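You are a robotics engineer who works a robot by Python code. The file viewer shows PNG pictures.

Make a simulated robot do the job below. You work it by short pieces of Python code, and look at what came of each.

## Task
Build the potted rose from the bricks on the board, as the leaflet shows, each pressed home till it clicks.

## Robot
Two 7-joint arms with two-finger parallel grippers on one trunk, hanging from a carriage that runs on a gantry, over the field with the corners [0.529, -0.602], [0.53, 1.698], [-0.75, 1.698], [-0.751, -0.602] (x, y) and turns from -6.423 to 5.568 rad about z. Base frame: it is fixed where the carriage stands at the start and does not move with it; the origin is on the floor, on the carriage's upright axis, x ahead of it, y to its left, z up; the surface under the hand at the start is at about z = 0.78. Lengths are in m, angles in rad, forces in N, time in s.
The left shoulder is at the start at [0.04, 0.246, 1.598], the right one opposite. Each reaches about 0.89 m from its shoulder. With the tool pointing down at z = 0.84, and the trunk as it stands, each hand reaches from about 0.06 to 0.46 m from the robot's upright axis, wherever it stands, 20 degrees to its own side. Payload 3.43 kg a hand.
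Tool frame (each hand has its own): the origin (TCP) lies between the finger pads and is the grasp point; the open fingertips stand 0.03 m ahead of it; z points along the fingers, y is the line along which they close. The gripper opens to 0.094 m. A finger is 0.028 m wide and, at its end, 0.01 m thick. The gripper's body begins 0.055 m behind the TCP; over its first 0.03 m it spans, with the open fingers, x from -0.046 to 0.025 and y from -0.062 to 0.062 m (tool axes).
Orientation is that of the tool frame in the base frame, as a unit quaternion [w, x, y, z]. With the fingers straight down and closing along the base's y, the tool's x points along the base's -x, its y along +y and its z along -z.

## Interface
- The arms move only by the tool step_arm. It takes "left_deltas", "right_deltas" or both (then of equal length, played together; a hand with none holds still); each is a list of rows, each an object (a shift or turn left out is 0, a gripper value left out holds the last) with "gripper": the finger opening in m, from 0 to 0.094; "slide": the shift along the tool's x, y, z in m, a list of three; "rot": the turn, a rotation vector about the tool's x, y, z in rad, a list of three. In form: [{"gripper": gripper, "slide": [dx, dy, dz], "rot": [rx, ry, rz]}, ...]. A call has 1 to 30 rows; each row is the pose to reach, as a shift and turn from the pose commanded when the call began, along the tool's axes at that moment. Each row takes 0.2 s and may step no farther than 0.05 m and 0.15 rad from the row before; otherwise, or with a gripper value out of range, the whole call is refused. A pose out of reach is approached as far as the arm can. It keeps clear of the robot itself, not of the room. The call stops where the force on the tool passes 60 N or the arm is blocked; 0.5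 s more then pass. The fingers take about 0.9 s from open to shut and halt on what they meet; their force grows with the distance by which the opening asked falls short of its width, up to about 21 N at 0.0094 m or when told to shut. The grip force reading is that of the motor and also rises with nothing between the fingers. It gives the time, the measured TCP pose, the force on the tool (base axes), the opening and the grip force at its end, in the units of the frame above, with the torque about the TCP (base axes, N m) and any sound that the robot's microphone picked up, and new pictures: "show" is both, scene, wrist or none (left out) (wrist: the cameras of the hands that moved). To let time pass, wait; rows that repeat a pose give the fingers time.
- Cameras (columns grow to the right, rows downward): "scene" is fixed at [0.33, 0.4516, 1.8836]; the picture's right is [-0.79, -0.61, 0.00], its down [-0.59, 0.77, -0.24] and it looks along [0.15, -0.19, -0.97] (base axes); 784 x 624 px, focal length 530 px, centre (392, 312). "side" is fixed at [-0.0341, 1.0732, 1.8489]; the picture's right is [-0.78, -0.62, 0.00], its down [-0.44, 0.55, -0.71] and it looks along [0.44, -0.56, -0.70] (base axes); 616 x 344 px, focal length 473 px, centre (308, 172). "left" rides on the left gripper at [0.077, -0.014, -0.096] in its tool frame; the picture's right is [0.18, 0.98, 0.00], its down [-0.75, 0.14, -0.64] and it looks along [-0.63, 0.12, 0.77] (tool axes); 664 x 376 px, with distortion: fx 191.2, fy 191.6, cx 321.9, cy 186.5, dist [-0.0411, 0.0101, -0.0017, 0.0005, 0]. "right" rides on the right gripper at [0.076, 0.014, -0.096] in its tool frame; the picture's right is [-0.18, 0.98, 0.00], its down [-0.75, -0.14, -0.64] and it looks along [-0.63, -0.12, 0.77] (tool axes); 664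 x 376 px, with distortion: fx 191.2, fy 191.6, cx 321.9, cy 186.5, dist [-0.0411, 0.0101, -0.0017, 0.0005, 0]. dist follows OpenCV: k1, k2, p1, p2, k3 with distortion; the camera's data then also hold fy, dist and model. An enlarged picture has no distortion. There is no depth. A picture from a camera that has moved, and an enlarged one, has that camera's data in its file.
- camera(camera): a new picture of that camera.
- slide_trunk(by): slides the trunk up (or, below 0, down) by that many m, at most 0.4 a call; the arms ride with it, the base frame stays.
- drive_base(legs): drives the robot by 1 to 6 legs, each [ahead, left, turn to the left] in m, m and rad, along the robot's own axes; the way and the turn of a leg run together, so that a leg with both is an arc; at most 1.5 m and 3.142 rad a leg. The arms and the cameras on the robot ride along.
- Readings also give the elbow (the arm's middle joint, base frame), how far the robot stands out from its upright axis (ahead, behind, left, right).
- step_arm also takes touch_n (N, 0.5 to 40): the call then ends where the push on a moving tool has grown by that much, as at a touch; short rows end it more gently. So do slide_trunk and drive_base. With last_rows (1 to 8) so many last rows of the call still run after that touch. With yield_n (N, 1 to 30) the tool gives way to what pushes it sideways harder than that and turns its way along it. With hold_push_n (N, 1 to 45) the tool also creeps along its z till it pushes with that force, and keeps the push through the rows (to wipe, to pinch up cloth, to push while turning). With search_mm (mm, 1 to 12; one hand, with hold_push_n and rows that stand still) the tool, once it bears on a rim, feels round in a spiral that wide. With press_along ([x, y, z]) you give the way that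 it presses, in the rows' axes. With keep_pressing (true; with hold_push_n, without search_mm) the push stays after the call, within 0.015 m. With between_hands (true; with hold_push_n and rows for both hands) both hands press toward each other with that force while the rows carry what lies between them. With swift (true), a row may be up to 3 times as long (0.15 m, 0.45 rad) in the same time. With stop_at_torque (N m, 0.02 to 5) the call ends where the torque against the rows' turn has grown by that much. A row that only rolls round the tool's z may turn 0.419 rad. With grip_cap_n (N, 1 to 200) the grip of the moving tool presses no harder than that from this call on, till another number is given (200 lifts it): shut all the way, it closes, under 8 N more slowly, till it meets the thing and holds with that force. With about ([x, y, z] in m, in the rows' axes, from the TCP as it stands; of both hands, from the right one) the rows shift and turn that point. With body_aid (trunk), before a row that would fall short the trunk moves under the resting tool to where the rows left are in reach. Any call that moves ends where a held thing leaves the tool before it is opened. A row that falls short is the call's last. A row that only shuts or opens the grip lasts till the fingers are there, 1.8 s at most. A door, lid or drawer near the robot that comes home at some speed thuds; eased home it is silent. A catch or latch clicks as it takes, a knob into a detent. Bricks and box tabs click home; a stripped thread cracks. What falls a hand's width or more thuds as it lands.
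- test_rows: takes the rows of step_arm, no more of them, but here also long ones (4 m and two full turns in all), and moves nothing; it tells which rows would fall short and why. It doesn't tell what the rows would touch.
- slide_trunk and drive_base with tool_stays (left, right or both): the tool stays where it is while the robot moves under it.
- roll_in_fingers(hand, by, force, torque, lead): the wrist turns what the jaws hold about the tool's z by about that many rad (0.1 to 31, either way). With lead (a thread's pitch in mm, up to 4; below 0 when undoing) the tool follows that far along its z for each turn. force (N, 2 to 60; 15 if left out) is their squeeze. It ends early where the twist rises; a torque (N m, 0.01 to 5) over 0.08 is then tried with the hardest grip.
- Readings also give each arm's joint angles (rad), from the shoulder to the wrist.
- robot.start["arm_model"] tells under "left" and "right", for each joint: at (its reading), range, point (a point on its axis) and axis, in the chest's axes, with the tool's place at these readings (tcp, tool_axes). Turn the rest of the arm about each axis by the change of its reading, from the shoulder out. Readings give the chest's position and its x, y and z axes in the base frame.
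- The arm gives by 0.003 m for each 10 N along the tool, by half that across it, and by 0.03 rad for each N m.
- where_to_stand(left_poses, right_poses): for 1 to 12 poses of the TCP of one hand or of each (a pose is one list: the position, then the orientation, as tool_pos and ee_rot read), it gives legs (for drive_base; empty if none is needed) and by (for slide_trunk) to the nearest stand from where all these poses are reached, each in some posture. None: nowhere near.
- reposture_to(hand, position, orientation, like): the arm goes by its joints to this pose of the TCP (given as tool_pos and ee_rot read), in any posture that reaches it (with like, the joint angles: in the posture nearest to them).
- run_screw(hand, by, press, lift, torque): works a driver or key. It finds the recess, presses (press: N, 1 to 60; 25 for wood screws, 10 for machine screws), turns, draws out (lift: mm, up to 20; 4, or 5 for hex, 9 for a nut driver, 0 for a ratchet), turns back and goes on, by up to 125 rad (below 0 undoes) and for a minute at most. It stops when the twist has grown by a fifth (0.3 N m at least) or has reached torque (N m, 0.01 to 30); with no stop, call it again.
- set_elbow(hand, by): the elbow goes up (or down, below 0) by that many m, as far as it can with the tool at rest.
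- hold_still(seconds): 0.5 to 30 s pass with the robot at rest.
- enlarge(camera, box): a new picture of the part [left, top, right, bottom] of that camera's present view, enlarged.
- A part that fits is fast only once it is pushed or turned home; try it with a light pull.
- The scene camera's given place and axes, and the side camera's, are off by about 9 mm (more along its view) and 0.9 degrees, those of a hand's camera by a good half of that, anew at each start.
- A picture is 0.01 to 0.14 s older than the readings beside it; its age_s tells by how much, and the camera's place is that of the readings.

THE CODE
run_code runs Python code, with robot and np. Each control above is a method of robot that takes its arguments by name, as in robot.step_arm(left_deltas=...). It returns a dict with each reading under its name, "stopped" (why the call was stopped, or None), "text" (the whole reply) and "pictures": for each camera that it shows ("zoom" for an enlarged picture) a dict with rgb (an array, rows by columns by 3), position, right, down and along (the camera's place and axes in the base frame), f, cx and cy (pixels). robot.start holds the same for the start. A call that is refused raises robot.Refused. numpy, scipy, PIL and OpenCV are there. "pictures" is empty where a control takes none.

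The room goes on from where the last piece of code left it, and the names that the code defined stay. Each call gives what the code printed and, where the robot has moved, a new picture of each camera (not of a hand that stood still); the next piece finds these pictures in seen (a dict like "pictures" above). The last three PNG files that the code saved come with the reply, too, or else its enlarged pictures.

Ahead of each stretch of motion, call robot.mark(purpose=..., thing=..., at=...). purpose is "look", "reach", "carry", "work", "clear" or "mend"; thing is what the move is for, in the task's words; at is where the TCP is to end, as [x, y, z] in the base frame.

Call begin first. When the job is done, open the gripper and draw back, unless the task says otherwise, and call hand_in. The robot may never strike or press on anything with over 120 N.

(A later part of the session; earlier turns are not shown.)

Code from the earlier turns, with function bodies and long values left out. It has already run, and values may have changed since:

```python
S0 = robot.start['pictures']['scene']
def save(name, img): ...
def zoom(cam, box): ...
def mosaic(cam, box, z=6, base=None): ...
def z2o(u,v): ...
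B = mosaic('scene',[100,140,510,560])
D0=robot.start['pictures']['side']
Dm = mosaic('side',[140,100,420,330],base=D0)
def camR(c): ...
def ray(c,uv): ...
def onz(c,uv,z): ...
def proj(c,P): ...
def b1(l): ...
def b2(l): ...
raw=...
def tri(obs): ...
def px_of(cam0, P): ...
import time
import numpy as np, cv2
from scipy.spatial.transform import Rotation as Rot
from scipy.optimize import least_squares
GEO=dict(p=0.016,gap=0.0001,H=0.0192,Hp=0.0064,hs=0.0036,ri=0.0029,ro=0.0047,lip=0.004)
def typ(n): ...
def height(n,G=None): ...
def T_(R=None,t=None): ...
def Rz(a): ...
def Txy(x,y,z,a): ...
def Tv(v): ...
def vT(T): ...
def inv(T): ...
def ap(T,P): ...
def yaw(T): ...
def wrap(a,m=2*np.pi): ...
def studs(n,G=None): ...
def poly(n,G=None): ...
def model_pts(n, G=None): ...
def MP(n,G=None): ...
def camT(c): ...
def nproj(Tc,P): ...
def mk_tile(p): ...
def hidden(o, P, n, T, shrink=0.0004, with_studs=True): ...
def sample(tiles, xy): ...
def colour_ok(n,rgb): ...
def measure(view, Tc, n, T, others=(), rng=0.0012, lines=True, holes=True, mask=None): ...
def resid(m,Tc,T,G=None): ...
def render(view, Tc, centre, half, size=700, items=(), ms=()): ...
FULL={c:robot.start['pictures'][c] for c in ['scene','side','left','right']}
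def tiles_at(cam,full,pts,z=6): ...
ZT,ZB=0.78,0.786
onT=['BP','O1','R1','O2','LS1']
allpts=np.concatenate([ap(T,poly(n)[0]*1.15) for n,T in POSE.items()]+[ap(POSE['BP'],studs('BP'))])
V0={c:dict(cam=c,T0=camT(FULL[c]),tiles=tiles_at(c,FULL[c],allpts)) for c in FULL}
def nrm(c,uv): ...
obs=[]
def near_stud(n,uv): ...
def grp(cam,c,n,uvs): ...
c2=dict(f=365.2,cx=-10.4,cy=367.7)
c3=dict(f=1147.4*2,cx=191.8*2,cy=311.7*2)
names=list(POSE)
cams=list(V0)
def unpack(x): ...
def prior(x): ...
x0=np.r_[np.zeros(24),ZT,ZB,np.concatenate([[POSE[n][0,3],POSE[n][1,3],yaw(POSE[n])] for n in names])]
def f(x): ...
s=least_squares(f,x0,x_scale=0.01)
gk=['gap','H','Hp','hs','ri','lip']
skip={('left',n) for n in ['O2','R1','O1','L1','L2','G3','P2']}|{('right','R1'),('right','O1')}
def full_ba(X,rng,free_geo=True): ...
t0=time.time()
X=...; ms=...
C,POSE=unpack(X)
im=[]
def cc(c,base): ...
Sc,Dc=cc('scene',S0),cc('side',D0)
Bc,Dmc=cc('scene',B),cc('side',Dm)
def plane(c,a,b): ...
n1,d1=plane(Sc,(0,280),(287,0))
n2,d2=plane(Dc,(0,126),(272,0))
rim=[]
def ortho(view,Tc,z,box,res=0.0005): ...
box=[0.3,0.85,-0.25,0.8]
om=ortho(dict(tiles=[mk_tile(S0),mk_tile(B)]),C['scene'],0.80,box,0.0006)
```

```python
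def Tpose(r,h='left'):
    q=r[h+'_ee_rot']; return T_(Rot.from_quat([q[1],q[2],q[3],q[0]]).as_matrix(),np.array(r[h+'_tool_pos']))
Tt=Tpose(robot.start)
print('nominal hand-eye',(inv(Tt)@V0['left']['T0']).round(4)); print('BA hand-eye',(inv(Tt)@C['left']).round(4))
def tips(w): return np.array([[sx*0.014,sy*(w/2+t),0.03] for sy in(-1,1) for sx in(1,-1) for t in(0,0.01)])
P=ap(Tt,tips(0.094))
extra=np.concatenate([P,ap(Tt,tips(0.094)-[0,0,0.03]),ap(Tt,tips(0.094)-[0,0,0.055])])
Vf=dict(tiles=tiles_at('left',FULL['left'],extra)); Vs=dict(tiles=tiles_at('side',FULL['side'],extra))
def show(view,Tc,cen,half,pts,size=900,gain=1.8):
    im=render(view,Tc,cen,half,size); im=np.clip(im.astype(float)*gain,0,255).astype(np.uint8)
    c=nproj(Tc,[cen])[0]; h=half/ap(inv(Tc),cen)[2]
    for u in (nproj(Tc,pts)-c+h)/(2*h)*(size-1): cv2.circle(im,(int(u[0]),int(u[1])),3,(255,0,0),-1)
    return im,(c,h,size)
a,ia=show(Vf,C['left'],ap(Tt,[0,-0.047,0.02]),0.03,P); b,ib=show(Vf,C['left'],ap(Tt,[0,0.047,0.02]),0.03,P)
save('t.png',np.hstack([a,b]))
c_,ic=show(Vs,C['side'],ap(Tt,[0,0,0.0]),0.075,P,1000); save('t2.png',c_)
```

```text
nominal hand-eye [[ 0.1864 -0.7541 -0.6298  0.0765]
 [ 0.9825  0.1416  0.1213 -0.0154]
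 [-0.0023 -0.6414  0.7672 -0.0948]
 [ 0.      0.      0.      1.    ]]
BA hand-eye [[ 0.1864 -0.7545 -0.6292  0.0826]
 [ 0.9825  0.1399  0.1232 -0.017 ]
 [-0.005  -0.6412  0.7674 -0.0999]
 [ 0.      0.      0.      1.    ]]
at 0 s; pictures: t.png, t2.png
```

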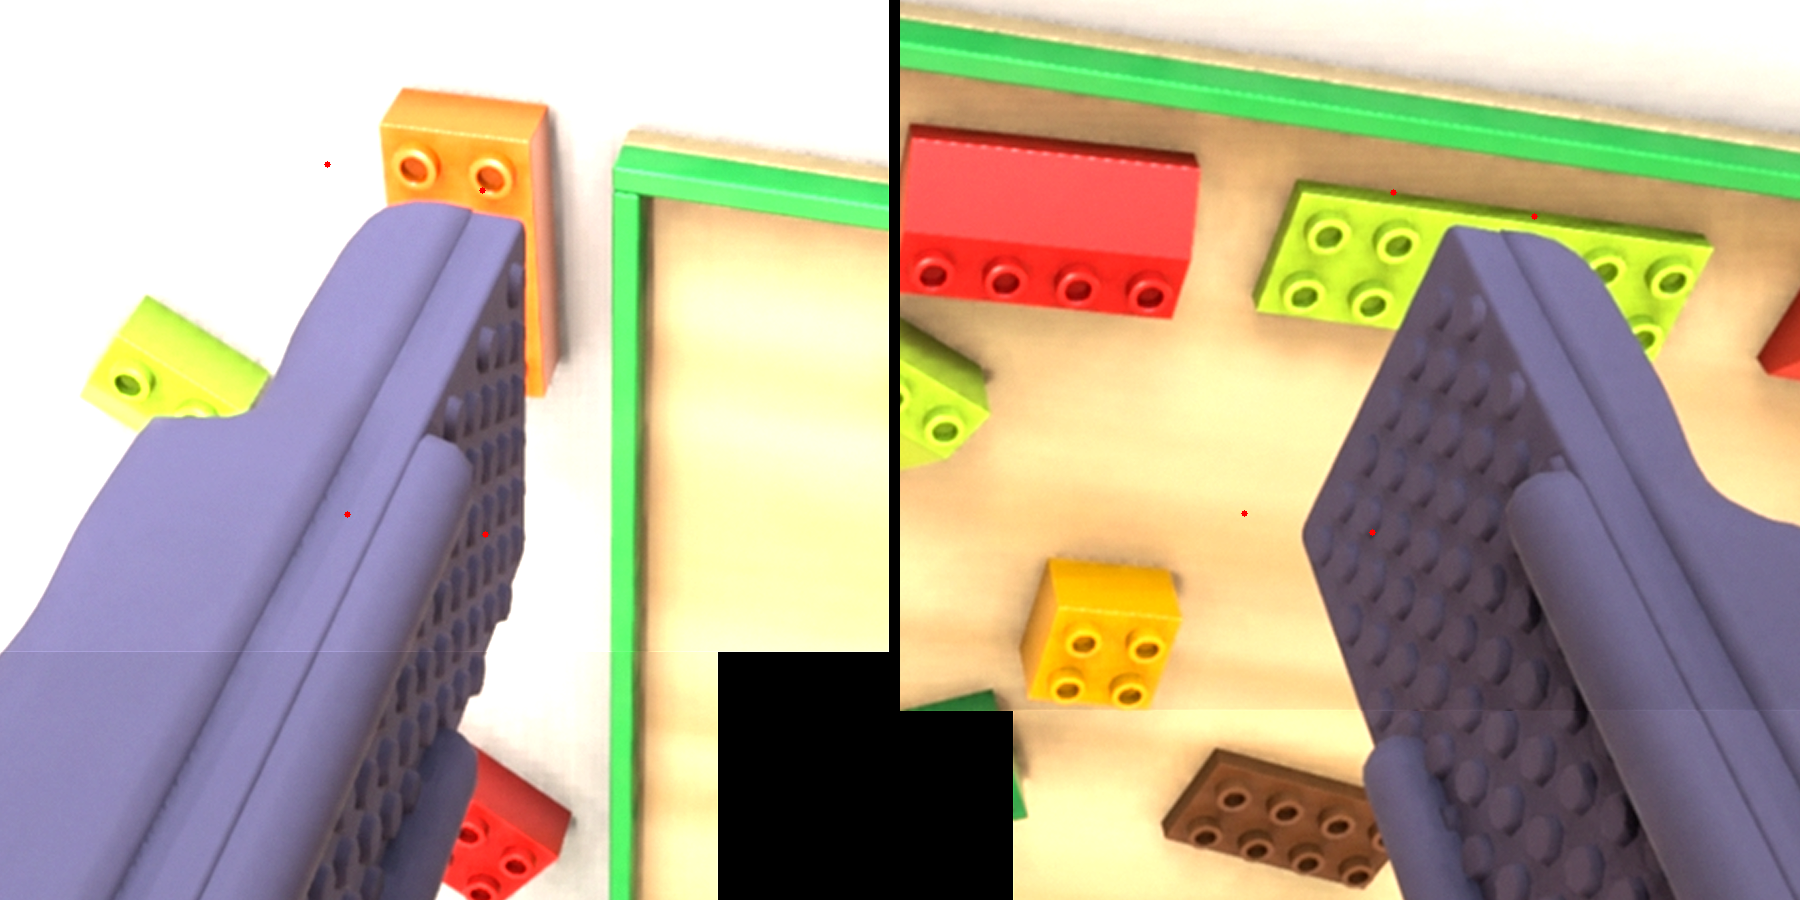

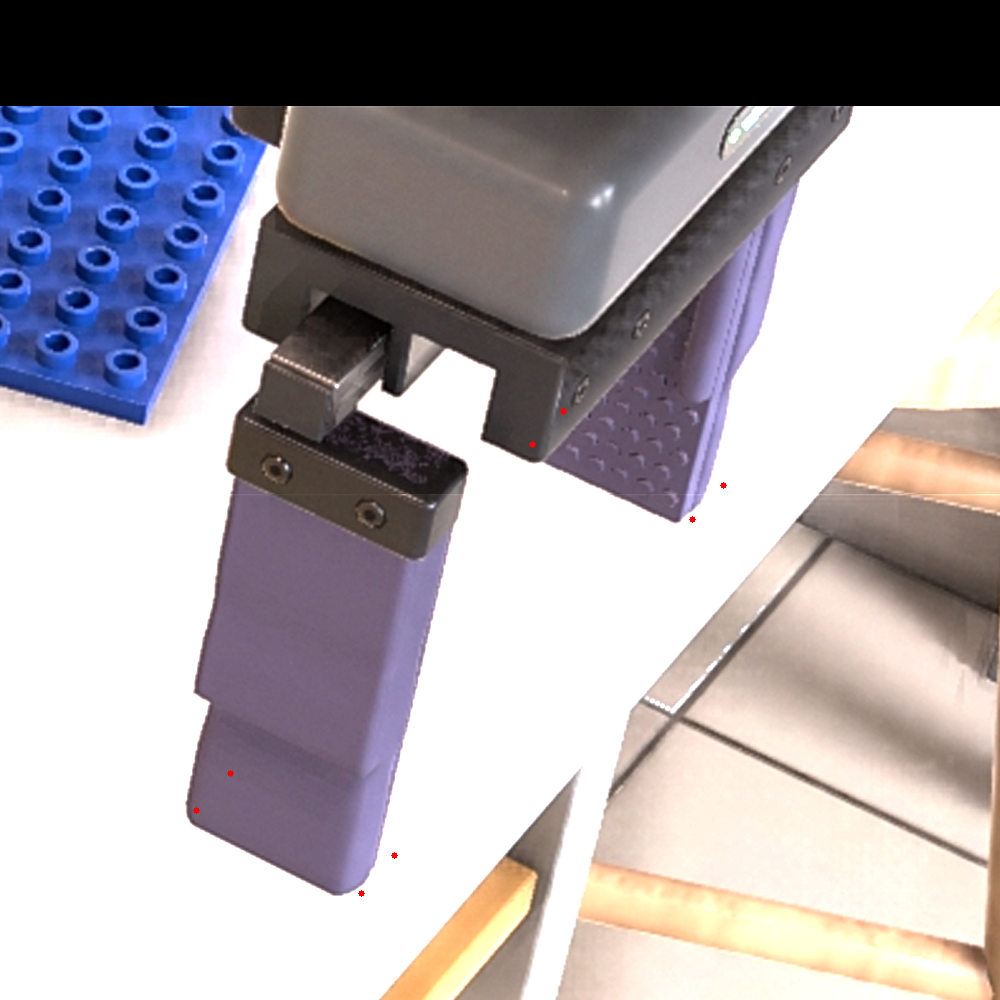

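```python
def unshow(info,uv): c,h,size=info; return np.array(uv,float)/(size-1)*2*h-h+c
fo=np.array([unshow(ia,(522,222)),unshow(ia,(525,552)),unshow(ib,(553,226)),unshow(ib,(402,533))])
HE=inv(Tt)@C['left']
def f(x):
    T=T_(HE[:3,:3]@Rot.from_rotvec(x[4:7]).as_matrix(),x[:3]); a=x[3]
    P=np.array([[a,-0.047,0.03],[-a,-0.047,0.03],[a,0.047,0.03],[-a,0.047,0.03]])
    return np.r_[(nproj(T,P)-fo).ravel()/0.001,x[4:7]/0.004]
s=least_squares(f,np.r_[HE[:3,3],0.014,0,0,0],x_scale=0.001); print(s.x.round(4),s.fun.round(2))
HE=T_(HE[:3,:3]@Rot.from_rotvec(s.x[4:7]).as_matrix(),s.x[:3]); 
Tm=C['left']@inv(HE); print('tool in map',Tm[:3,3].round(4),'reading',Tt[:3,3])
def triN(obs):
    A=np.zeros((3,3));b=np.zeros(3)
    for T,x in obs:
        d=T[:3,:3]@np.r_[x,1]; d/=np.linalg.norm(d); M=np.eye(3)-np.outer(d,d); A+=M; b+=M@T[:3,3]
    return np.linalg.solve(A,b)
p=triN([(C['left'],fo[0]),(C['side'],unshow(ic,(680,522)))]); print('corner in tool',ap(inv(Tm),p).round(4))
# kinematics
AM=robot.start['arm_model']
def fk(q,h='left'):
    m=AM[h]; T=np.eye(4); pts=[]
    for i in range(7):
        R=Rot.from_rotvec(np.array(m['axis'][i])/np.linalg.norm(m['axis'][i])*(q[i]-m['at'][i])).as_matrix(); p=np.array(m['point'][i])
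        pts.append(ap(T,p)); T=T@T_(R,p-R@p)
    return T@T_(np.array(m['tool_axes']).T,m['tcp']),np.array(pts)
def Rdown(psi): return Rz(psi)@np.diag([-1.,1,-1])
def ik(T,chest,q0,h='left'):
    rg=np.array(AM[h]['range'])
    def f(q):
        F,pts=fk(q,h); return np.r_[(F[:3,3]+chest-T[:3,3])*1000,Rot.from_matrix(T[:3,:3].T@F[:3,:3]).as_rotvec()*300,0.3*q[4],0.2*(q-q0)[:6],0.2*np.minimum(q[1],0)]
    s=least_squares(f,np.clip(q0,rg[:,0]+1e-3,rg[:,1]-1e-3),bounds=(rg[:,0],rg[:,1])); return s.x,np.abs(s.fun[:6]).max(),fk(s.x,h)[1][3]+chest
chest=np.array([0.24,0.08,1.348]); q0=np.array([0.3,0.2,0,1.5,0,-1.5,0])
for nm,p,psi in [('plate+u',(0.593,-0.085,0.823),14.4),('plate-u',(0.5,-0.109,0.823),-165.6),('3b',(0.554,-0.127,0.823),-75.6),('top',(0.547,-0.097,1.04),14.4),('G3',(0.692,0.655,0.825),22),('RP',(0.435,0.294,0.82),-22),('RPhigh',(0.435,0.294,1.0),-22),('L1',(0.42,0.516,0.82),-88),('L1',(0.42,0.516,0.82),92),('O2',(0.42,0.16,0.817),-87),('mid',(0.52,0.2,1.04),0)]:
    q,e,el=ik(T_(Rdown(np.radians(psi)),p),chest,q0); print(nm,q.round(2),round(e,2),el.round(2))
q,e,el=ik(T_(Rdown(np.radians(-40)),(0.12,-0.50,1.17)),np.array([0,0,1.598]),np.array(AM['right']['at']),'right'); print('park',q.round(2),e,el)
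```

```text
[ 0.0823 -0.0201 -0.0969  0.0134 -0.001  -0.0013  0.0006] [ 0.92  0.07 -1.05  0.02 -0.27 -0.21  0.32  0.14 -0.24 -0.33  0.14]
tool in map [0.2584 0.2972 1.1268] reading [0.2589 0.2939 1.1239]
corner in tool [ 0.0125 -0.0475  0.0319]
plate+u [ 0.24 -0.3  -0.88  1.18 -0.05 -1.57  1.21] 0.0 [0.38 0.2  1.05]
plate-u [ 0.13 -0.25 -1.07  1.32 -0.06 -1.61 -1.74] 0.0 [0.34 0.21 1.03]
3b [ 0.24 -0.36 -0.98  1.12 -0.05 -1.55 -0.25] 0.0 [0.37 0.18 1.05]
top [ 0.24 -0.36 -0.96  1.66 -0.   -2.01  1.26] 24.35 [0.37 0.18 1.05]
G3 [ 0.34  0.26  0.63  1.14  0.03 -1.56 -0.31] 0.0 [0.41 0.43 1.05]
RP [-0.71  0.13 -0.15  2.2  -0.   -1.49 -0.18] 0.0 [0.09 0.37 1.07]
RPhigh [ 0.36  0.92 -1.48  2.51  1.47 -2.01 -0.33] 41.25 [0.36 0.58 1.13]
L1 [-0.   -0.4   1.36  2.   -1.17 -1.66 -1.74] 0.01 [0.29 0.22 1.02]
L1 [-0.31 -0.36  0.84  2.07  0.11 -1.6   0.6 ] 0.0 [0.2  0.23 1.03]
O2 [-0.37  0.39 -0.77  2.09 -0.07 -1.57 -0.6 ] 0.0 [0.18 0.43 1.04]
mid [-0.31  0.16 -0.46  2.5   0.   -2.01  0.48] 38.49 [0.2  0.37 1.02]
park [-0.22 -0.28  1.11  2.25  0.24 -1.92 -0.65] 0.0002565744477434073 [-0.02038823 -0.18011864  1.26976647]
at 0 s; pictures: none, as the robot has not moved
```

```python
tests=[('plate+u',(0.593,-0.085,0.823),14.4),('plate-u',(0.5,-0.109,0.823),-165.6),('3b',(0.554,-0.127,0.823),-75.6),('top',(0.547,-0.097,1.03),14.4),('G3',(0.692,0.655,0.825),22),('O3',(0.703,0.41,0.825),-24),('RP',(0.435,0.294,0.82),-22),('RPhigh',(0.44,0.28,0.9),-22),('L1',(0.42,0.516,0.82),-88),('L2',(0.53,0.665,0.82),-90),('O2',(0.42,0.16,0.817),-87),('mid',(0.52,0.1,1.01),0)]
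for sh,hd,dz in [((0.29,0.28),-30,-0.2),((0.27,0.28),-30,-0.21)]:
    a=np.radians(hd); tr=np.r_[sh,0]-Rz(a)@[0.04,0.246,0]; Tb=Txy(tr[0],tr[1],0,a); print('stand',tr.round(3),hd,dz)
    for nm,p,psi in tests:
        q,e,el=ik(inv(Tb)@T_(Rdown(np.radians(psi)),p),np.array([0,0,1.598+dz]),q0); print('  ',nm,q.round(2),round(e,2),el.round(2))
def pl(p,psi):
    q=Rot.from_matrix(Rdown(np.radians(psi))).as_quat(); return list(map(float,p))+[float(q[3]),float(q[0]),float(q[1]),float(q[2])]
print(robot.where_to_stand(left_poses=[pl(p,psi) for _,p,psi in tests])['text'])
```

```text
stand [0.132 0.087 0.   ] -30 -0.2
   plate+u [ 0.25 -0.09 -0.34  1.21 -0.02 -1.47  1.15] 0.0 [0.15 0.21 1.08]
   plate-u [ 0.14 -0.08 -0.54  1.35 -0.03 -1.5  -1.79] 0.0 [0.11 0.2  1.07]
   3b [ 0.27 -0.13 -0.45  1.16 -0.02 -1.46 -0.3 ] 0.0 [0.16 0.19 1.08]
   top [ 0.23 -0.11 -0.44  1.78 -0.   -2.01  1.22] 7.79 [0.15 0.2  1.08]
   G3 [ 0.18  0.53  1.23  0.79  0.   -1.35 -0.37] 0.0 [0.1  0.44 1.13]
   O3 [ 0.09  0.09  0.82  1.39  0.03 -1.52 -0.75] 0.0 [0.09 0.3  1.07]
   RP [-0.62 -0.39  0.49  2.06 -0.02 -1.34 -0.46] 0.0 [-0.12  0.13  1.12]
   RPhigh [-0.7  -0.33  0.36  2.3   0.09 -1.55 -0.43] 0.0 [-0.15  0.15  1.13]
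   L1 [ 0.01 -0.35  1.57  1.85  0.1  -1.49 -2.68] 0.0 [0.04 0.16 1.07]
   L2 [ 0.01  0.19  1.53  1.29  0.06 -1.49 -2.63] 0.0 [0.05 0.34 1.07]
   O2 [-0.61  0.13 -0.18  2.01 -0.02 -1.38 -0.75] 0.0 [-0.13  0.29  1.1 ]
   mid [-0.24  0.03 -0.14  2.27  0.   -2.01  0.66] 6.03 [-0.01  0.25  1.06]
stand [0.112 0.087 0.   ] -30 -0.21
   plate+u [ 0.29 -0.09 -0.31  1.19 -0.02 -1.49  1.11] 0.0 [0.16 0.21 1.07]
   plate-u [ 0.16 -0.09 -0.5   1.34 -0.03 -1.53 -1.83] 0.0 [0.12 0.2  1.06]
   3b [ 0.3  -0.14 -0.42  1.15 -0.02 -1.48 -0.34] 0.0 [0.17 0.19 1.08]
   top [ 0.27 -0.12 -0.4   1.75 -0.   -2.01  1.19] 10.07 [0.16 0.19 1.07]
   G3 [ 0.22  0.58  1.19  0.73  0.   -1.34 -0.34] 0.0 [0.11 0.45 1.13]
   O3 [ 0.13  0.13  0.8   1.35  0.04 -1.53 -0.74] 0.0 [0.1  0.31 1.06]
   RP [-0.57 -0.36  0.5   2.07  0.02 -1.4  -0.48] 0.0 [-0.11  0.14  1.1 ]
   RPhigh [-0.64 -0.29  0.38  2.3   0.1  -1.61 -0.43] 0.0 [-0.13  0.16  1.11]
   L1 [-0.02 -0.33  1.5   1.85  0.11 -1.53 -2.63] 0.0 [0.04 0.17 1.06]
   L2 [ 0.02  0.22  1.49  1.28  0.06 -1.51 -2.6 ] 0.0 [0.05 0.35 1.06]
   O2 [-0.58  0.08 -0.12  2.02 -0.01 -1.43 -0.83] 0.0 [-0.12  0.27  1.09]
   mid [-0.2   0.02 -0.1   2.25  0.   -2.01  0.62] 11.16 [0.   0.25 1.05]
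legs: [[0.225, 0.225, 0.0], [0.0, 0.0, -1.047]]
by: -0.2
at 0 s; pictures: scene, side
```

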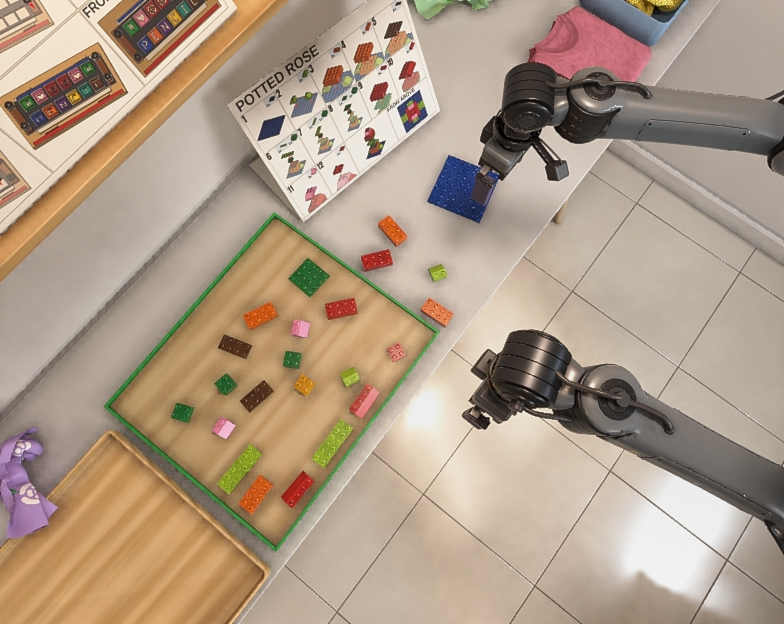

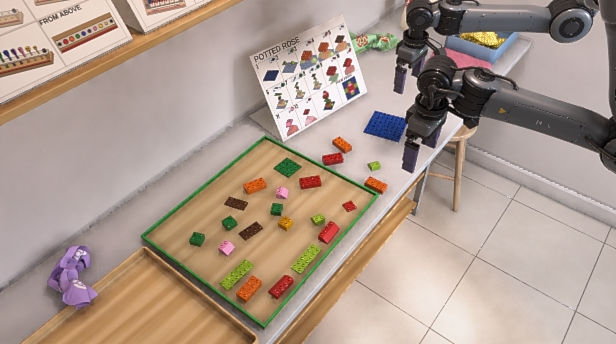

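```python
def sstep(s): s=np.clip(s,0,1); return s*s*(3-2*s)
def bez(Cp,s):
    from math import comb
    n=len(Cp)-1; return sum(comb(n,i)*((1-s)**(n-i)*s**i)[:,None]*np.array(Cp[i]) for i in range(n+1))
def timed(P,Rs,vmax=0.046,wmax=0.14,acc=0.016,v_end=None):
    # dense path -> poses, one for each 0.2 s row, easing in and out
    dp=np.linalg.norm(np.diff(P,axis=0),axis=1); dr=(Rs[:-1].inv()*Rs[1:]).magnitude()
    d=np.maximum(dp,dr*vmax/wmax)+1e-9; L=np.r_[0,np.cumsum(d)]
    mid=(L[1:]+L[:-1])/2; v=np.minimum(vmax,np.minimum(np.sqrt(2*acc*mid),np.sqrt(2*(v_end or acc)*(L[-1]-mid))))
    t=np.r_[0,np.cumsum(d/v)]; n=max(1,int(np.ceil(t[-1]))); u=np.interp(np.arange(1,n+1)/n*t[-1],t,np.arange(len(P)))
    from scipy.spatial.transform import Slerp
    Rr=Slerp(np.arange(len(P)),Rs)(np.clip(u,0,len(P)-1))
    return [T_(Rr[i].as_matrix(),[np.interp(u[i],np.arange(len(P)),P[:,k]) for k in range(3)]) for i in range(n)]
def rows_of(T0,Ts,grip=None):
    out=[]
    for i,T in enumerate(Ts):
        v=vT(inv(T0)@T); r=dict(slide=[float(a) for a in v[:3]],rot=[float(a) for a in v[3:]])
        g=grip[i] if isinstance(grip,(list,np.ndarray)) else grip
        if g is not None: r['gripper']=float(g)
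        out.append(r)
    return out
def line(T0,T1,**k):
    s=np.linspace(0,1,100); R0=Rot.from_matrix(T0[:3,:3]); w=(R0.inv()*Rot.from_matrix(T1[:3,:3])).as_rotvec()
    return timed(T0[:3,3]+s[:,None]*(T1[:3,3]-T0[:3,3]),R0*Rot.from_rotvec(s[:,None]*w),**k)
def brief(r,h='left'):
    T=Tpose(r,h); e=Rot.from_matrix(T[:3,:3]@np.diag([-1.,1,-1])).as_euler('ZYX',degrees=True)
    print('t',r['time'],'stop:',r['stopped'],'pos',r[h+'_tool_pos'],'ypr',e.round(2),'F',r[h+'_wrist_force'],'M',r[h+'_ft_torque'],'w',r[h+'_grip_width'],'gF',r[h+'_gripper_force'],'q',r[h+'_joint angles'])
TR0=T_(Rdown(0),robot.start['right_tool_pos']); TR1=T_(Rdown(0),[0.28,-0.30,1.12])
rows=rows_of(TR0,line(TR0,TR1)); print(len(rows),robot.test_rows(right_deltas=rows)['text'])
robot.mark(purpose="clear",thing="right hand away from the plate",at=[0.28,-0.30,1.12])
r=robot.step_arm(right_deltas=rows); brief(r,'right'); brief(r)
robot.mark(purpose="reach",thing="lime slope brick",at=[0.499,0.241,1.124])
r=robot.drive_base(legs=[[0.14,0.084,0.0],[0,0,float(np.radians(-25))]]) if False else None
# one arc-like leg: end point of a leg whose way and turn run together
th=np.radians(-25); A=np.array([[np.sin(th),-(1-np.cos(th))],[1-np.cos(th),np.sin(th)]])/th
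leg=np.linalg.solve(A,[0.14,0.084]); print(leg)
r=robot.drive_base(legs=[[float(leg[0]),float(leg[1]),float(th)]]); print(r['text'])
```

```text
10 every row is in reach
t 2.4 stop: None pos [0.2789, -0.3, 1.1197] ypr [-0.   -0.11  0.11] F [0.3, 0.4, -0.2] M [-0.03, -0.01, 0.01] w 0.094 gF 0.0 q [-0.421, -0.145, 0.255, 2.187, -0.127, -1.745, -0.168]
t 2.4 stop: None pos [0.2589, 0.2938, 1.1238] ypr [-0.11 -0.   -0.11] F [-0.5, -0.2, -0.7] M [-0.01, -0.01, 0.0] w 0.0944 gF 0.0 q [-0.501, -0.077, 0.161, 2.236, 0.065, -1.731, -0.241]
[0.11944579 0.11320631]
time: 4.3
left_tool_pos: [0.4977, 0.2399, 1.1225]
left_ee_rot: [0.0, 0.215, 0.977, 0.0]
left_wrist_force: [0.8, 0.2, -0.2]
left_ft_torque: [-0.01, -0.01, 0.04]
left_grip_width: 0.0944
left_gripper_force: 0.1
left_joint angles: [-0.501, -0.077, 0.161, 2.236, 0.065, -1.731, -0.241]
left_elbow: [0.1484, 0.3278, 1.286]
right_tool_pos: [0.2659, -0.3048, 1.1211]
right_ee_rot: [0.0, 0.215, 0.977, 0.0]
right_wrist_force: [0.4, -0.5, -0.8]
right_ft_torque: [0.01, -0.04, 0.0]
right_grip_width: 0.094
right_gripper_force: 0.2
right_joint angles: [-0.421, -0.14, 0.25, 2.185, -0.127, -1.745, -0.161]
right_elbow: [-0.0151, -0.0751, 1.28]
trunk travel left (down, up): [-0.751, 0.03]
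robot x, y, heading: [0.137, 0.0836, -0.437]
stands out: [0.325, 0.163, 0.356, 0.361]
chest position: [0.139, 0.0846, 1.5998]
chest axes: [[0.9069, -0.4213, 0.0001], [0.4213, 0.9069, 0.0], [-0.0001, 0.0, 1.0]]
at 4 s; pictures: scene, right, left, side
```

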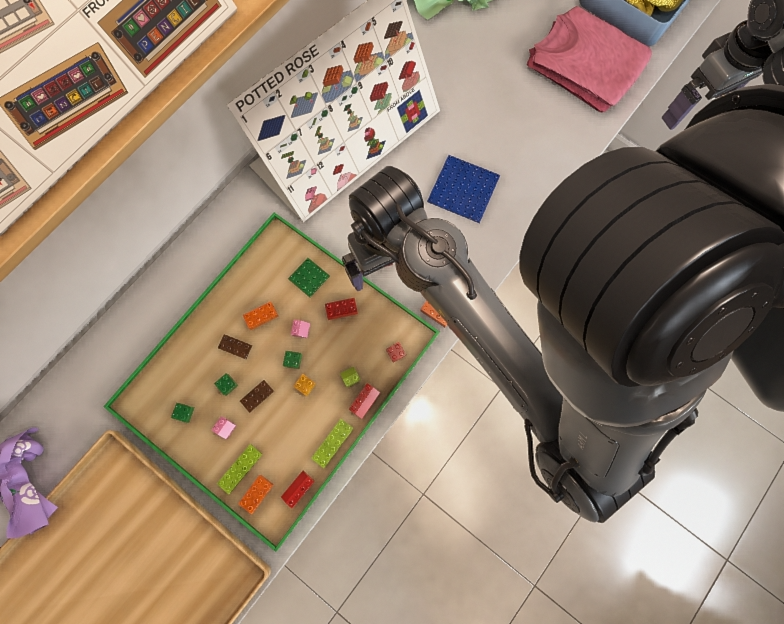

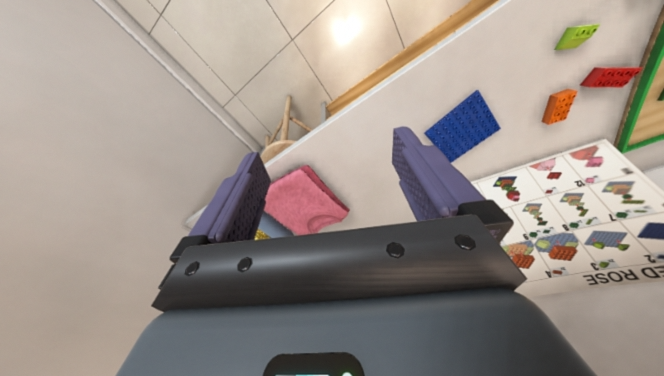

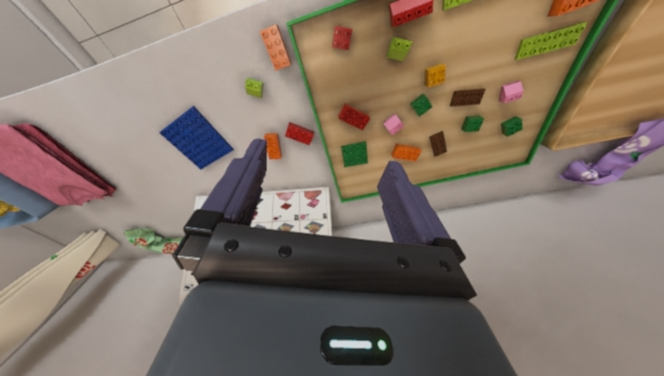

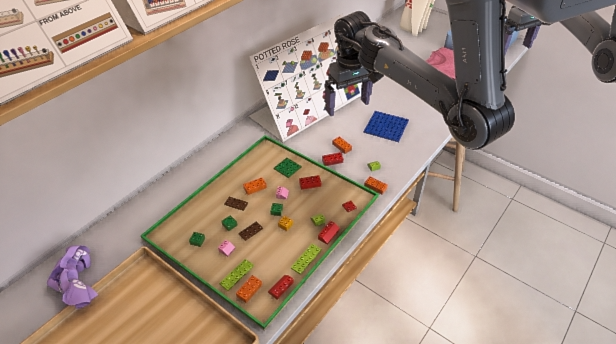

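```python
def rob(r): return np.sign(r)*np.sqrt(4*np.log1p(r*r/4))
def grab(cam,pts,z=6):
    rr=robot.camera(camera=cam); full=rr['pictures'][cam]
    return dict(cam=cam,T0=camT(full),full=full,tiles=tiles_at(cam,full,pts,z))
def corners(n,T): return np.r_[ap(T,poly(n)[0]*1.12),ap(T,studs(n)[::3])]
def fmask(Tc,w):
    # hides what lies behind the left hand's own fingers and body
    Ti=HE@inv(Tc)
    bx=[((-0.0148,w/2+0.0002,-0.06),(0.0148,w/2+0.0112,0.0308)),((-0.0148,w/2-0.003,-0.06),(0.0148,w/2+0.019,0.015))]
    bx+=[((a[0],-b[1],a[2]),(b[0],-a[1],b[2])) for a,b in bx]+[((-0.046,-0.066,-0.09),(0.027,0.066,-0.053))]
    def mask(o,P):
        o=ap(Ti,o); d=ap(Ti,P)-o; h=np.zeros(len(P),bool)
        for a,b in bx:
            with np.errstate(all='ignore'): t1=(np.array(a)-o)/d; t2=(np.array(b)-o)/d
            lo=np.minimum(t1,t2).max(1); hi=np.maximum(t1,t2).min(1); h|=(lo<hi)&(lo<1)&(hi>0)
        return h
    return mask
def near_of(n,items,d=0.11):
    T=dict(items)[n]; return [(m,Tm) for m,Tm in items if m!=n and np.linalg.norm(Tm[:2,3]-T[:2,3])<d]
def localize(view,Tc,items,use,w=None,rngs=(0.006,0.003,0.0015,0.0008),sig=(0.01,0.02)):
    Tc0=Tc.copy(); D=dict(items)
    for rng in rngs:
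        mk=fmask(Tc,w) if w is not None else None
        ms=[measure(view,Tc,n,D[n],near_of(n,items),rng=rng,holes=rng<0.002,mask=mk) for n in use]; ms=[m for m in ms if m is not None and len(m['idx'])>8]
        k=max(1,rng/0.001)
        def f(x):
            T=Tc@Tv(x); return np.r_[rob(np.concatenate([resid(m,T,D[m['n']]) for m in ms])/k),vT(inv(Tc0)@T)/np.repeat(sig,3)]
        s=least_squares(f,np.zeros(6),x_scale=0.001); Tc=Tc@Tv(s.x)
    r=np.concatenate([resid(m,Tc,D[m['n']])*m['sig']*m['z'] for m in ms])
    return Tc,ms,np.median(np.abs(r))*1e3
LOG=[dict(read=Tt,cam0=V0['left']['T0'],cam=C['left'],q=robot.start['left_joint angles'])]
T1=Tpose(r); g=T_(t=[-0.0005,0.0033,0.003])@T1@HE
v=grab('left',allpts,z=4)
Tc,ms,e=localize(v,g,list(POSE.items()),names,w=0.094); print(e,len(ms))
LOG.append(dict(read=T1,cam0=v['T0'],cam=Tc,q=r['left_joint angles']))
def ypr(T): return Rot.from_matrix(T[:3,:3]@np.diag([-1.,1,-1])).as_euler('ZYX',degrees=True)
for l in LOG: Tm=l['cam']@inv(HE); print(Tm[:3,3].round(4),ypr(Tm).round(2),'read',l['read'][:3,3],ypr(l['read']).round(2))
save('t.png',render(v,Tc,np.array([0.58,0.3,0.79]),0.4,1400,list(POSE.items())))
robot.mark(purpose="reach",thing="lime slope brick",at=[0.498,0.24,0.923])
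r=robot.slide_trunk(by=-0.2); print(r['text'])
```

```text
0.11637010581213474 20
[0.2584 0.2972 1.1268] [-0.04  0.06 -0.09] read [0.2589 0.2939 1.1239] [-0.11 -0.   -0.11]
[0.4964 0.245  1.1265] [-24.97   0.05  -0.13] read [0.4977 0.2399 1.1225] [-24.82   0.     0.  ]
time: 7.2
left_tool_pos: [0.4983, 0.2406, 0.9251]
left_ee_rot: [0.0, 0.215, 0.977, 0.0]
left_wrist_force: [0.6, 1.0, -0.1]
left_ft_torque: [0.01, 0.0, 0.01]
left_grip_width: 0.0944
left_gripper_force: 0.1
left_joint angles: [-0.499, -0.079, 0.162, 2.236, 0.061, -1.731, -0.239]
left_elbow: [0.1498, 0.3291, 1.089]
right_tool_pos: [0.2659, -0.304, 0.9201]
right_ee_rot: [0.0, 0.215, 0.977, 0.0]
right_wrist_force: [-0.3, -1.0, -0.6]
right_ft_torque: [0.0, -0.02, 0.0]
right_grip_width: 0.094
right_gripper_force: 0.1
right_joint angles: [-0.421, -0.14, 0.25, 2.185, -0.126, -1.745, -0.162]
right_elbow: [-0.0106, -0.0748, 1.0761]
trunk travel left (down, up): [-0.551, 0.23]
robot x, y, heading: [0.1374, 0.0838, -0.437]
stands out: [0.325, 0.163, 0.356, 0.361]
chest position: [0.1397, 0.0844, 1.3997]
chest axes: [[0.9067, -0.4218, 0.0], [0.4218, 0.9067, 0.0], [0.0, 0.0, 1.0]]
at 7 s; pictures: scene, right, left, side, t.png
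```

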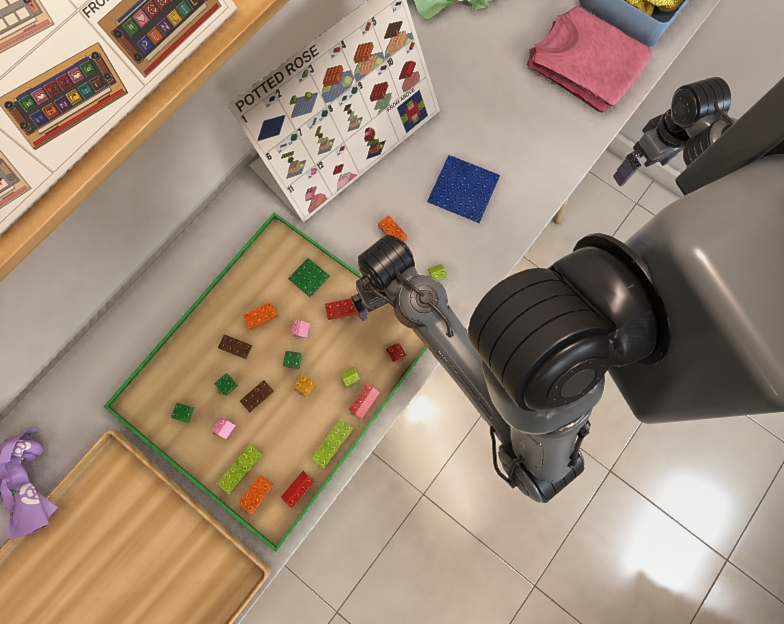

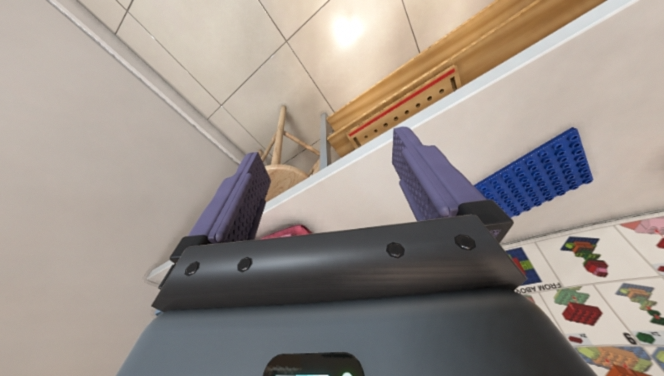

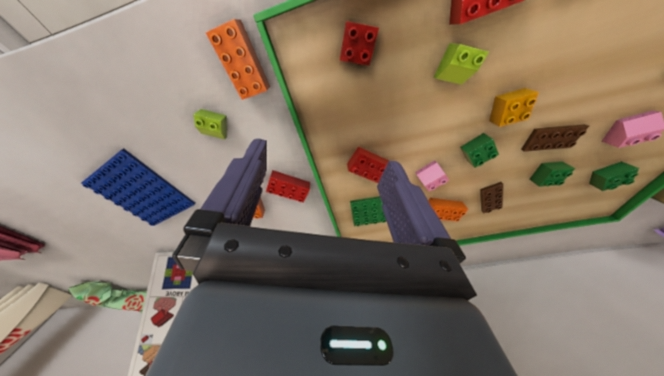

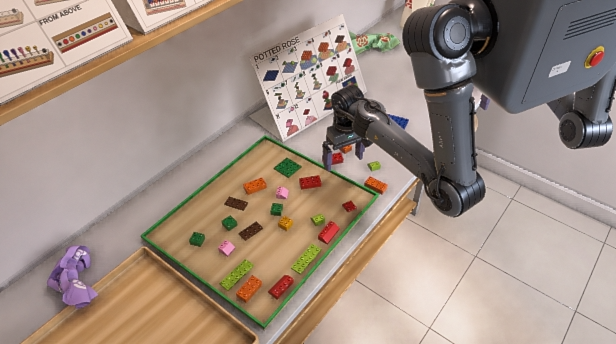

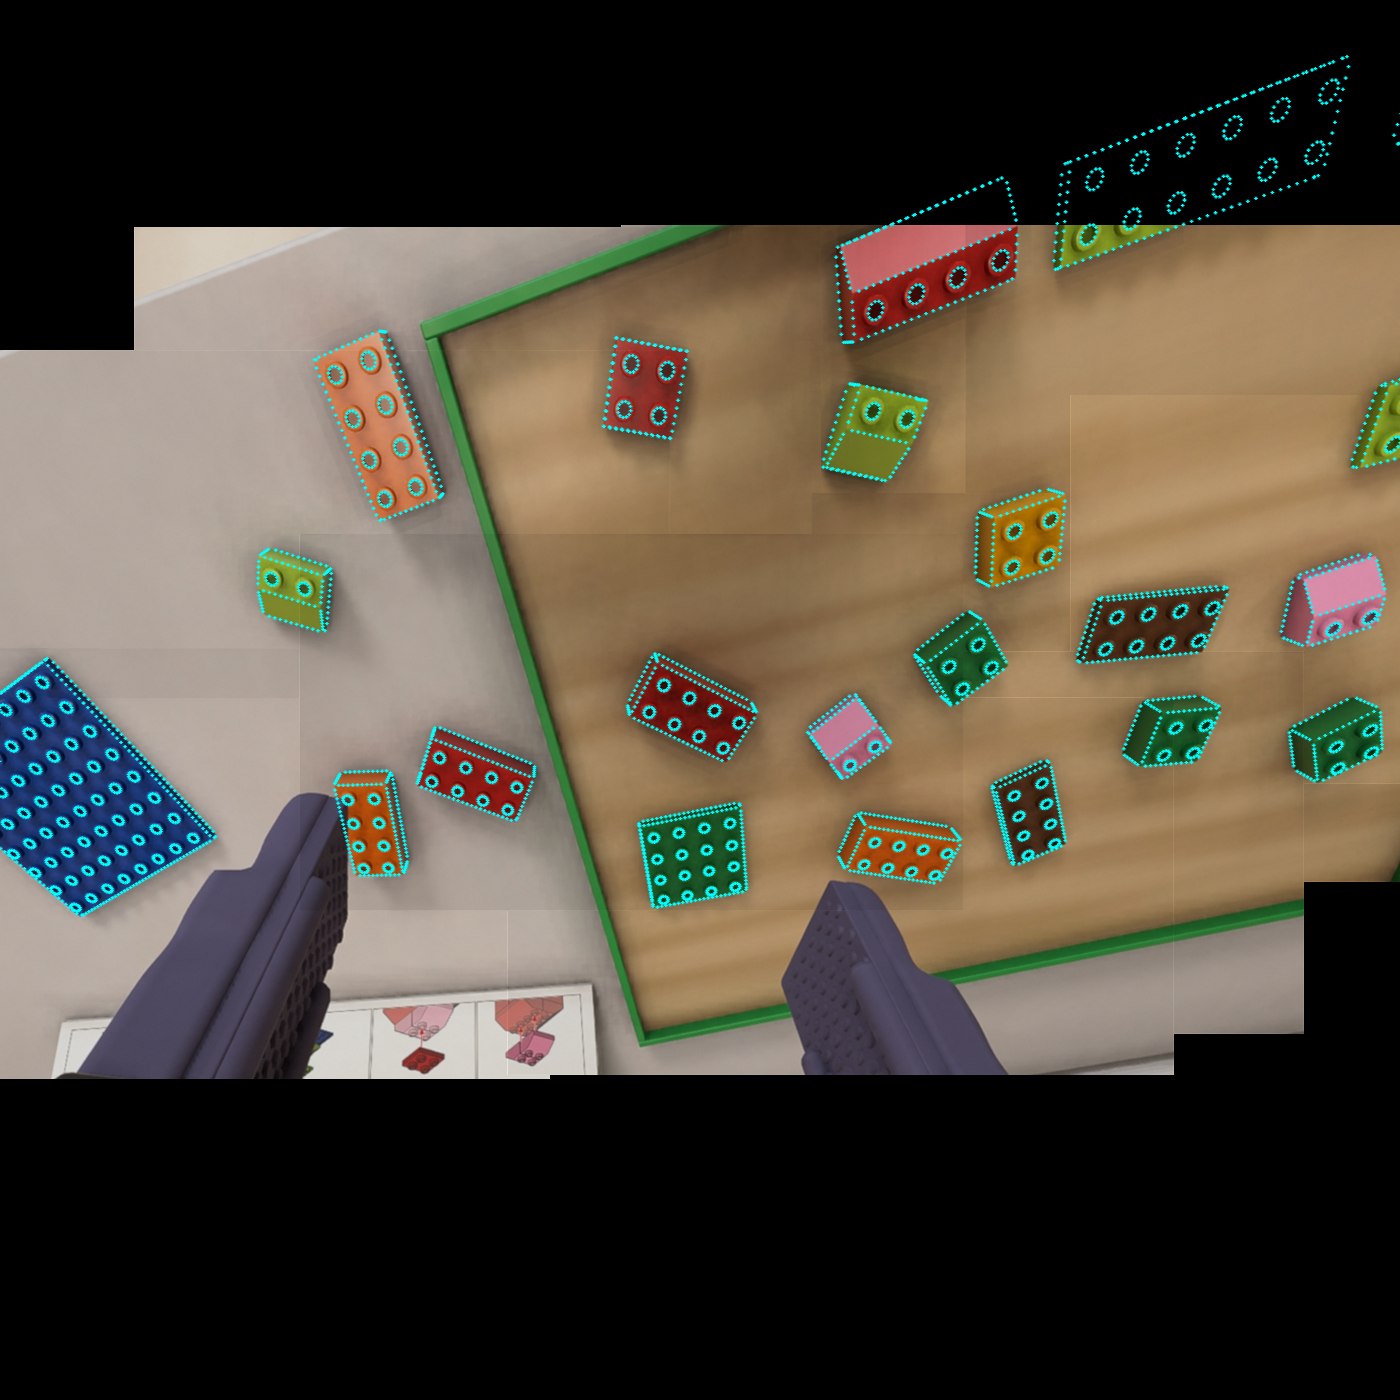

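```python
T1=Tpose(r); g=T_(t=[-0.001,0.004,0.003])@T1@HE
v=grab('left',allpts,z=3)
Tc,ms,e=localize(v,g,list(POSE.items()),names,w=0.094); print(e,len(ms))
LOG.append(dict(read=T1,cam0=v['T0'],cam=Tc,q=r['left_joint angles']))
Tm=Tc@inv(HE); print(Tm[:3,3].round(4),ypr(Tm).round(2))
def psi_of(T): return np.radians(ypr(T)[0])
def down(p,psi): return T_(Rdown(psi),p)
def arc(T0,T1,h0,h1,dpsi=None,turn=(0.08,0.85),**k):
    # rise by about h0, swing over, come down from about h1
    s=np.linspace(0,1,200); P0,P1=T0[:3,3],T1[:3,3]; up=np.array([0,0,1.])
    Cp=[P0]+([P0+up*h0*0.6,P0+up*h0*1.2] if h0>0 else [])+([P1+up*h1*1.2,P1+up*h1*0.6] if h1>0 else [])+[P1]
    P=bez(Cp,s); L=np.r_[0,np.cumsum(np.linalg.norm(np.diff(P,axis=0),axis=1))]; u=L/L[-1]
    u=(np.clip(u,*turn)-turn[0])/(turn[1]-turn[0]); u=0.5*u+0.5*sstep(u)
    if dpsi is None: dpsi=wrap(psi_of(T1)-psi_of(T0))
    R0=Rot.from_matrix(T0[:3,:3]); rest=(Rot.from_matrix(Rz(dpsi)@T0[:3,:3]).inv()*Rot.from_matrix(T1[:3,:3])).as_rotvec()
    Rs=Rot.from_rotvec(np.outer(u*dpsi,up))*R0*Rot.from_rotvec(np.outer(u,rest))
    return timed(P,Rs,**k)
def hand_pts(w):
    P=[]
    for sy in(-1,1):
        for x in np.linspace(-0.014,0.014,7):
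            for z,ts in [(0.03,(0,0.005,0.01)),(0.022,(0,0.01)),(0.014,(0,0.017)),(0,(0,0.017)),(-0.025,(0,0.018)),(-0.05,(0,0.02))]:
                P+=[[x,sy*(w/2+t),z] for t in ts]
    P+=[[x,y,-0.055] for x in np.linspace(-0.046,0.025,6) for y in np.linspace(-0.062,0.062,9)]
    P+=[[x,y,-0.08] for x in (0.06,0.08,0.105) for y in (-0.04,-0.015,0.01)]
    return np.array(P)
RIM=[]
rc=np.array(rim)
for i in range(4):
    a,b=rc[i],rc[(i+1)%4]; d=b-a; an=np.arctan2(d[1],d[0]); c=(a+b)/2+Rz(an)@[0,-0.003,0]
    RIM.append(('rim%d'%i,Txy(c[0],c[1],0.78,an),np.array([np.linalg.norm(d)/2+0.006,0.003,0.021])))
def boxes(items):
    return [(n,T,np.array([typ(n)[0]*0.008,typ(n)[1]*0.008,height(n)+0.0045])) for n,T in items]+RIM
def clearance(Ts,ws,items,held=None,sub=4,T0=None):
    from scipy.spatial.transform import Slerp
    Ts=([T0] if T0 is not None else [Ts[0]])+list(Ts); ws=list(ws) if isinstance(ws,(list,np.ndarray)) else [ws]*(len(Ts)-1); ws=[ws[0]]+ws
    best={}
    for i in range(1,len(Ts)):
        d=vT(inv(Ts[i-1])@Ts[i]); P=hand_pts(ws[i])
        if held is not None:
            nx,ny,_=typ(held[0]); P=np.r_[P,ap(held[1],np.array([[x,y,0] for x in np.linspace(-1,1,2*nx+1)*nx*0.008 for y in np.linspace(-1,1,2*ny+1)*ny*0.008]))]
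        for s in np.arange(1,sub+1)/sub:
            W=ap(Ts[i-1]@Tv(d*s),P)
            for n,T,h in boxes(items):
                if np.linalg.norm(T[:2,3]-W[0,:2])>0.2 and not n.startswith('rim'): continue
                q=ap(inv(T),W); q[:,2]-=h[2]/2; e=np.abs(q)-[h[0],h[1],h[2]/2]
                dd=(np.linalg.norm(np.maximum(e,0),axis=1)+np.minimum(e.max(1),0)).min()
                if dd<best.get(n,(9,))[0]: best[n]=(dd,i)
    return [(n,round(d*1e3,1),i) for n,(d,i) in sorted(best.items(),key=lambda a:a[1][0])[:4]]
CMD=down(Tm[:3,3],psi_of(Tm))
def go(Ts,grip=None,test=False,**k):
    global CMD,r
    rows=rows_of(CMD,Ts,grip)
    if test:
        t=robot.test_rows(left_deltas=rows)['text']
        if 'every row is in reach' not in t: raise RuntimeError(t)
    r=robot.step_arm(left_deltas=rows,**k); CMD=Ts[-1]; brief(r)
    return r
def grasp_tf(k,tip,ox=0,oy=0): return T_(Rdown(k*np.pi/2),[ox,oy,tip+0.03])
Tg=POSE['LS1']@grasp_tf(-1,0.007); print(Tg[:3,3],ypr(Tg))
pre=T_(t=[0,0,0.028])@Tg
Ts=arc(CMD,pre,0,0.04); print(len(Ts),clearance(Ts,0.05,list(POSE.items()),T0=CMD))
robot.mark(purpose="reach",thing="lime slope brick",at=Tg[:3,3].tolist())
go(Ts,grip=0.05,test=True); print(r['text'])
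```

```text
0.11377127952251308 18
[0.4972 0.245  0.9274] [-24.97   0.05  -0.1 ]
[0.47235924 0.10133443 0.81769139] [-30.81529293   0.           0.        ]
7 [('LS1', np.float64(14.8), 7), ('O2', np.float64(35.4), 7), ('R1', np.float64(62.2), 7), ('rim0', np.float64(70.2), 5)]
t 9.1 stop: None pos [0.4751, 0.0972, 0.8413] ypr [-3.085e+01  3.000e-02  1.100e-01] F [-0.4, 0.4, -0.8] M [0.0, -0.01, 0.03] w 0.0497 gF 0.0 q [-0.326, 0.12, -0.339, 1.901, 0.035, -1.555, 0.223]
time: 9.1
left_tool_pos: [0.4751, 0.0972, 0.8413]
left_ee_rot: [0.0, 0.266, 0.964, 0.001]
left_wrist_force: [-0.4, 0.4, -0.8]
left_ft_torque: [0.0, -0.01, 0.03]
left_grip_width: 0.0497
left_gripper_force: 0.0
left_joint angles: [-0.326, 0.12, -0.339, 1.901, 0.035, -1.555, 0.223]
left_elbow: [0.2178, 0.3507, 1.0674]
right_tool_pos: [0.2657, -0.304, 0.9196]
right_ee_rot: [0.0, 0.215, 0.977, 0.0]
right_wrist_force: [0.3, 0.0, 0.5]
right_ft_torque: [0.0, -0.03, 0.02]
right_grip_width: 0.094
right_gripper_force: 0.1
right_joint angles: [-0.421, -0.14, 0.25, 2.185, -0.126, -1.744, -0.162]
right_elbow: [-0.0124, -0.0764, 1.0789]
left joints allow a turn about the tool's z of: [4.363, -3.84]
trunk travel left (down, up): [-0.551, 0.23]
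robot x, y, heading: [0.1374, 0.0838, -0.437]
stands out: [0.347, 0.14, 0.34, 0.361]
chest position: [0.1397, 0.0844, 1.3996]
chest axes: [[0.9067, -0.4218, 0.0], [0.4218, 0.9067, 0.0], [0.0, 0.0, 1.0]]
at 9 s; pictures: scene, left, side, 144_zoom.png, 145_zoom.png, 146_zoom.png
```

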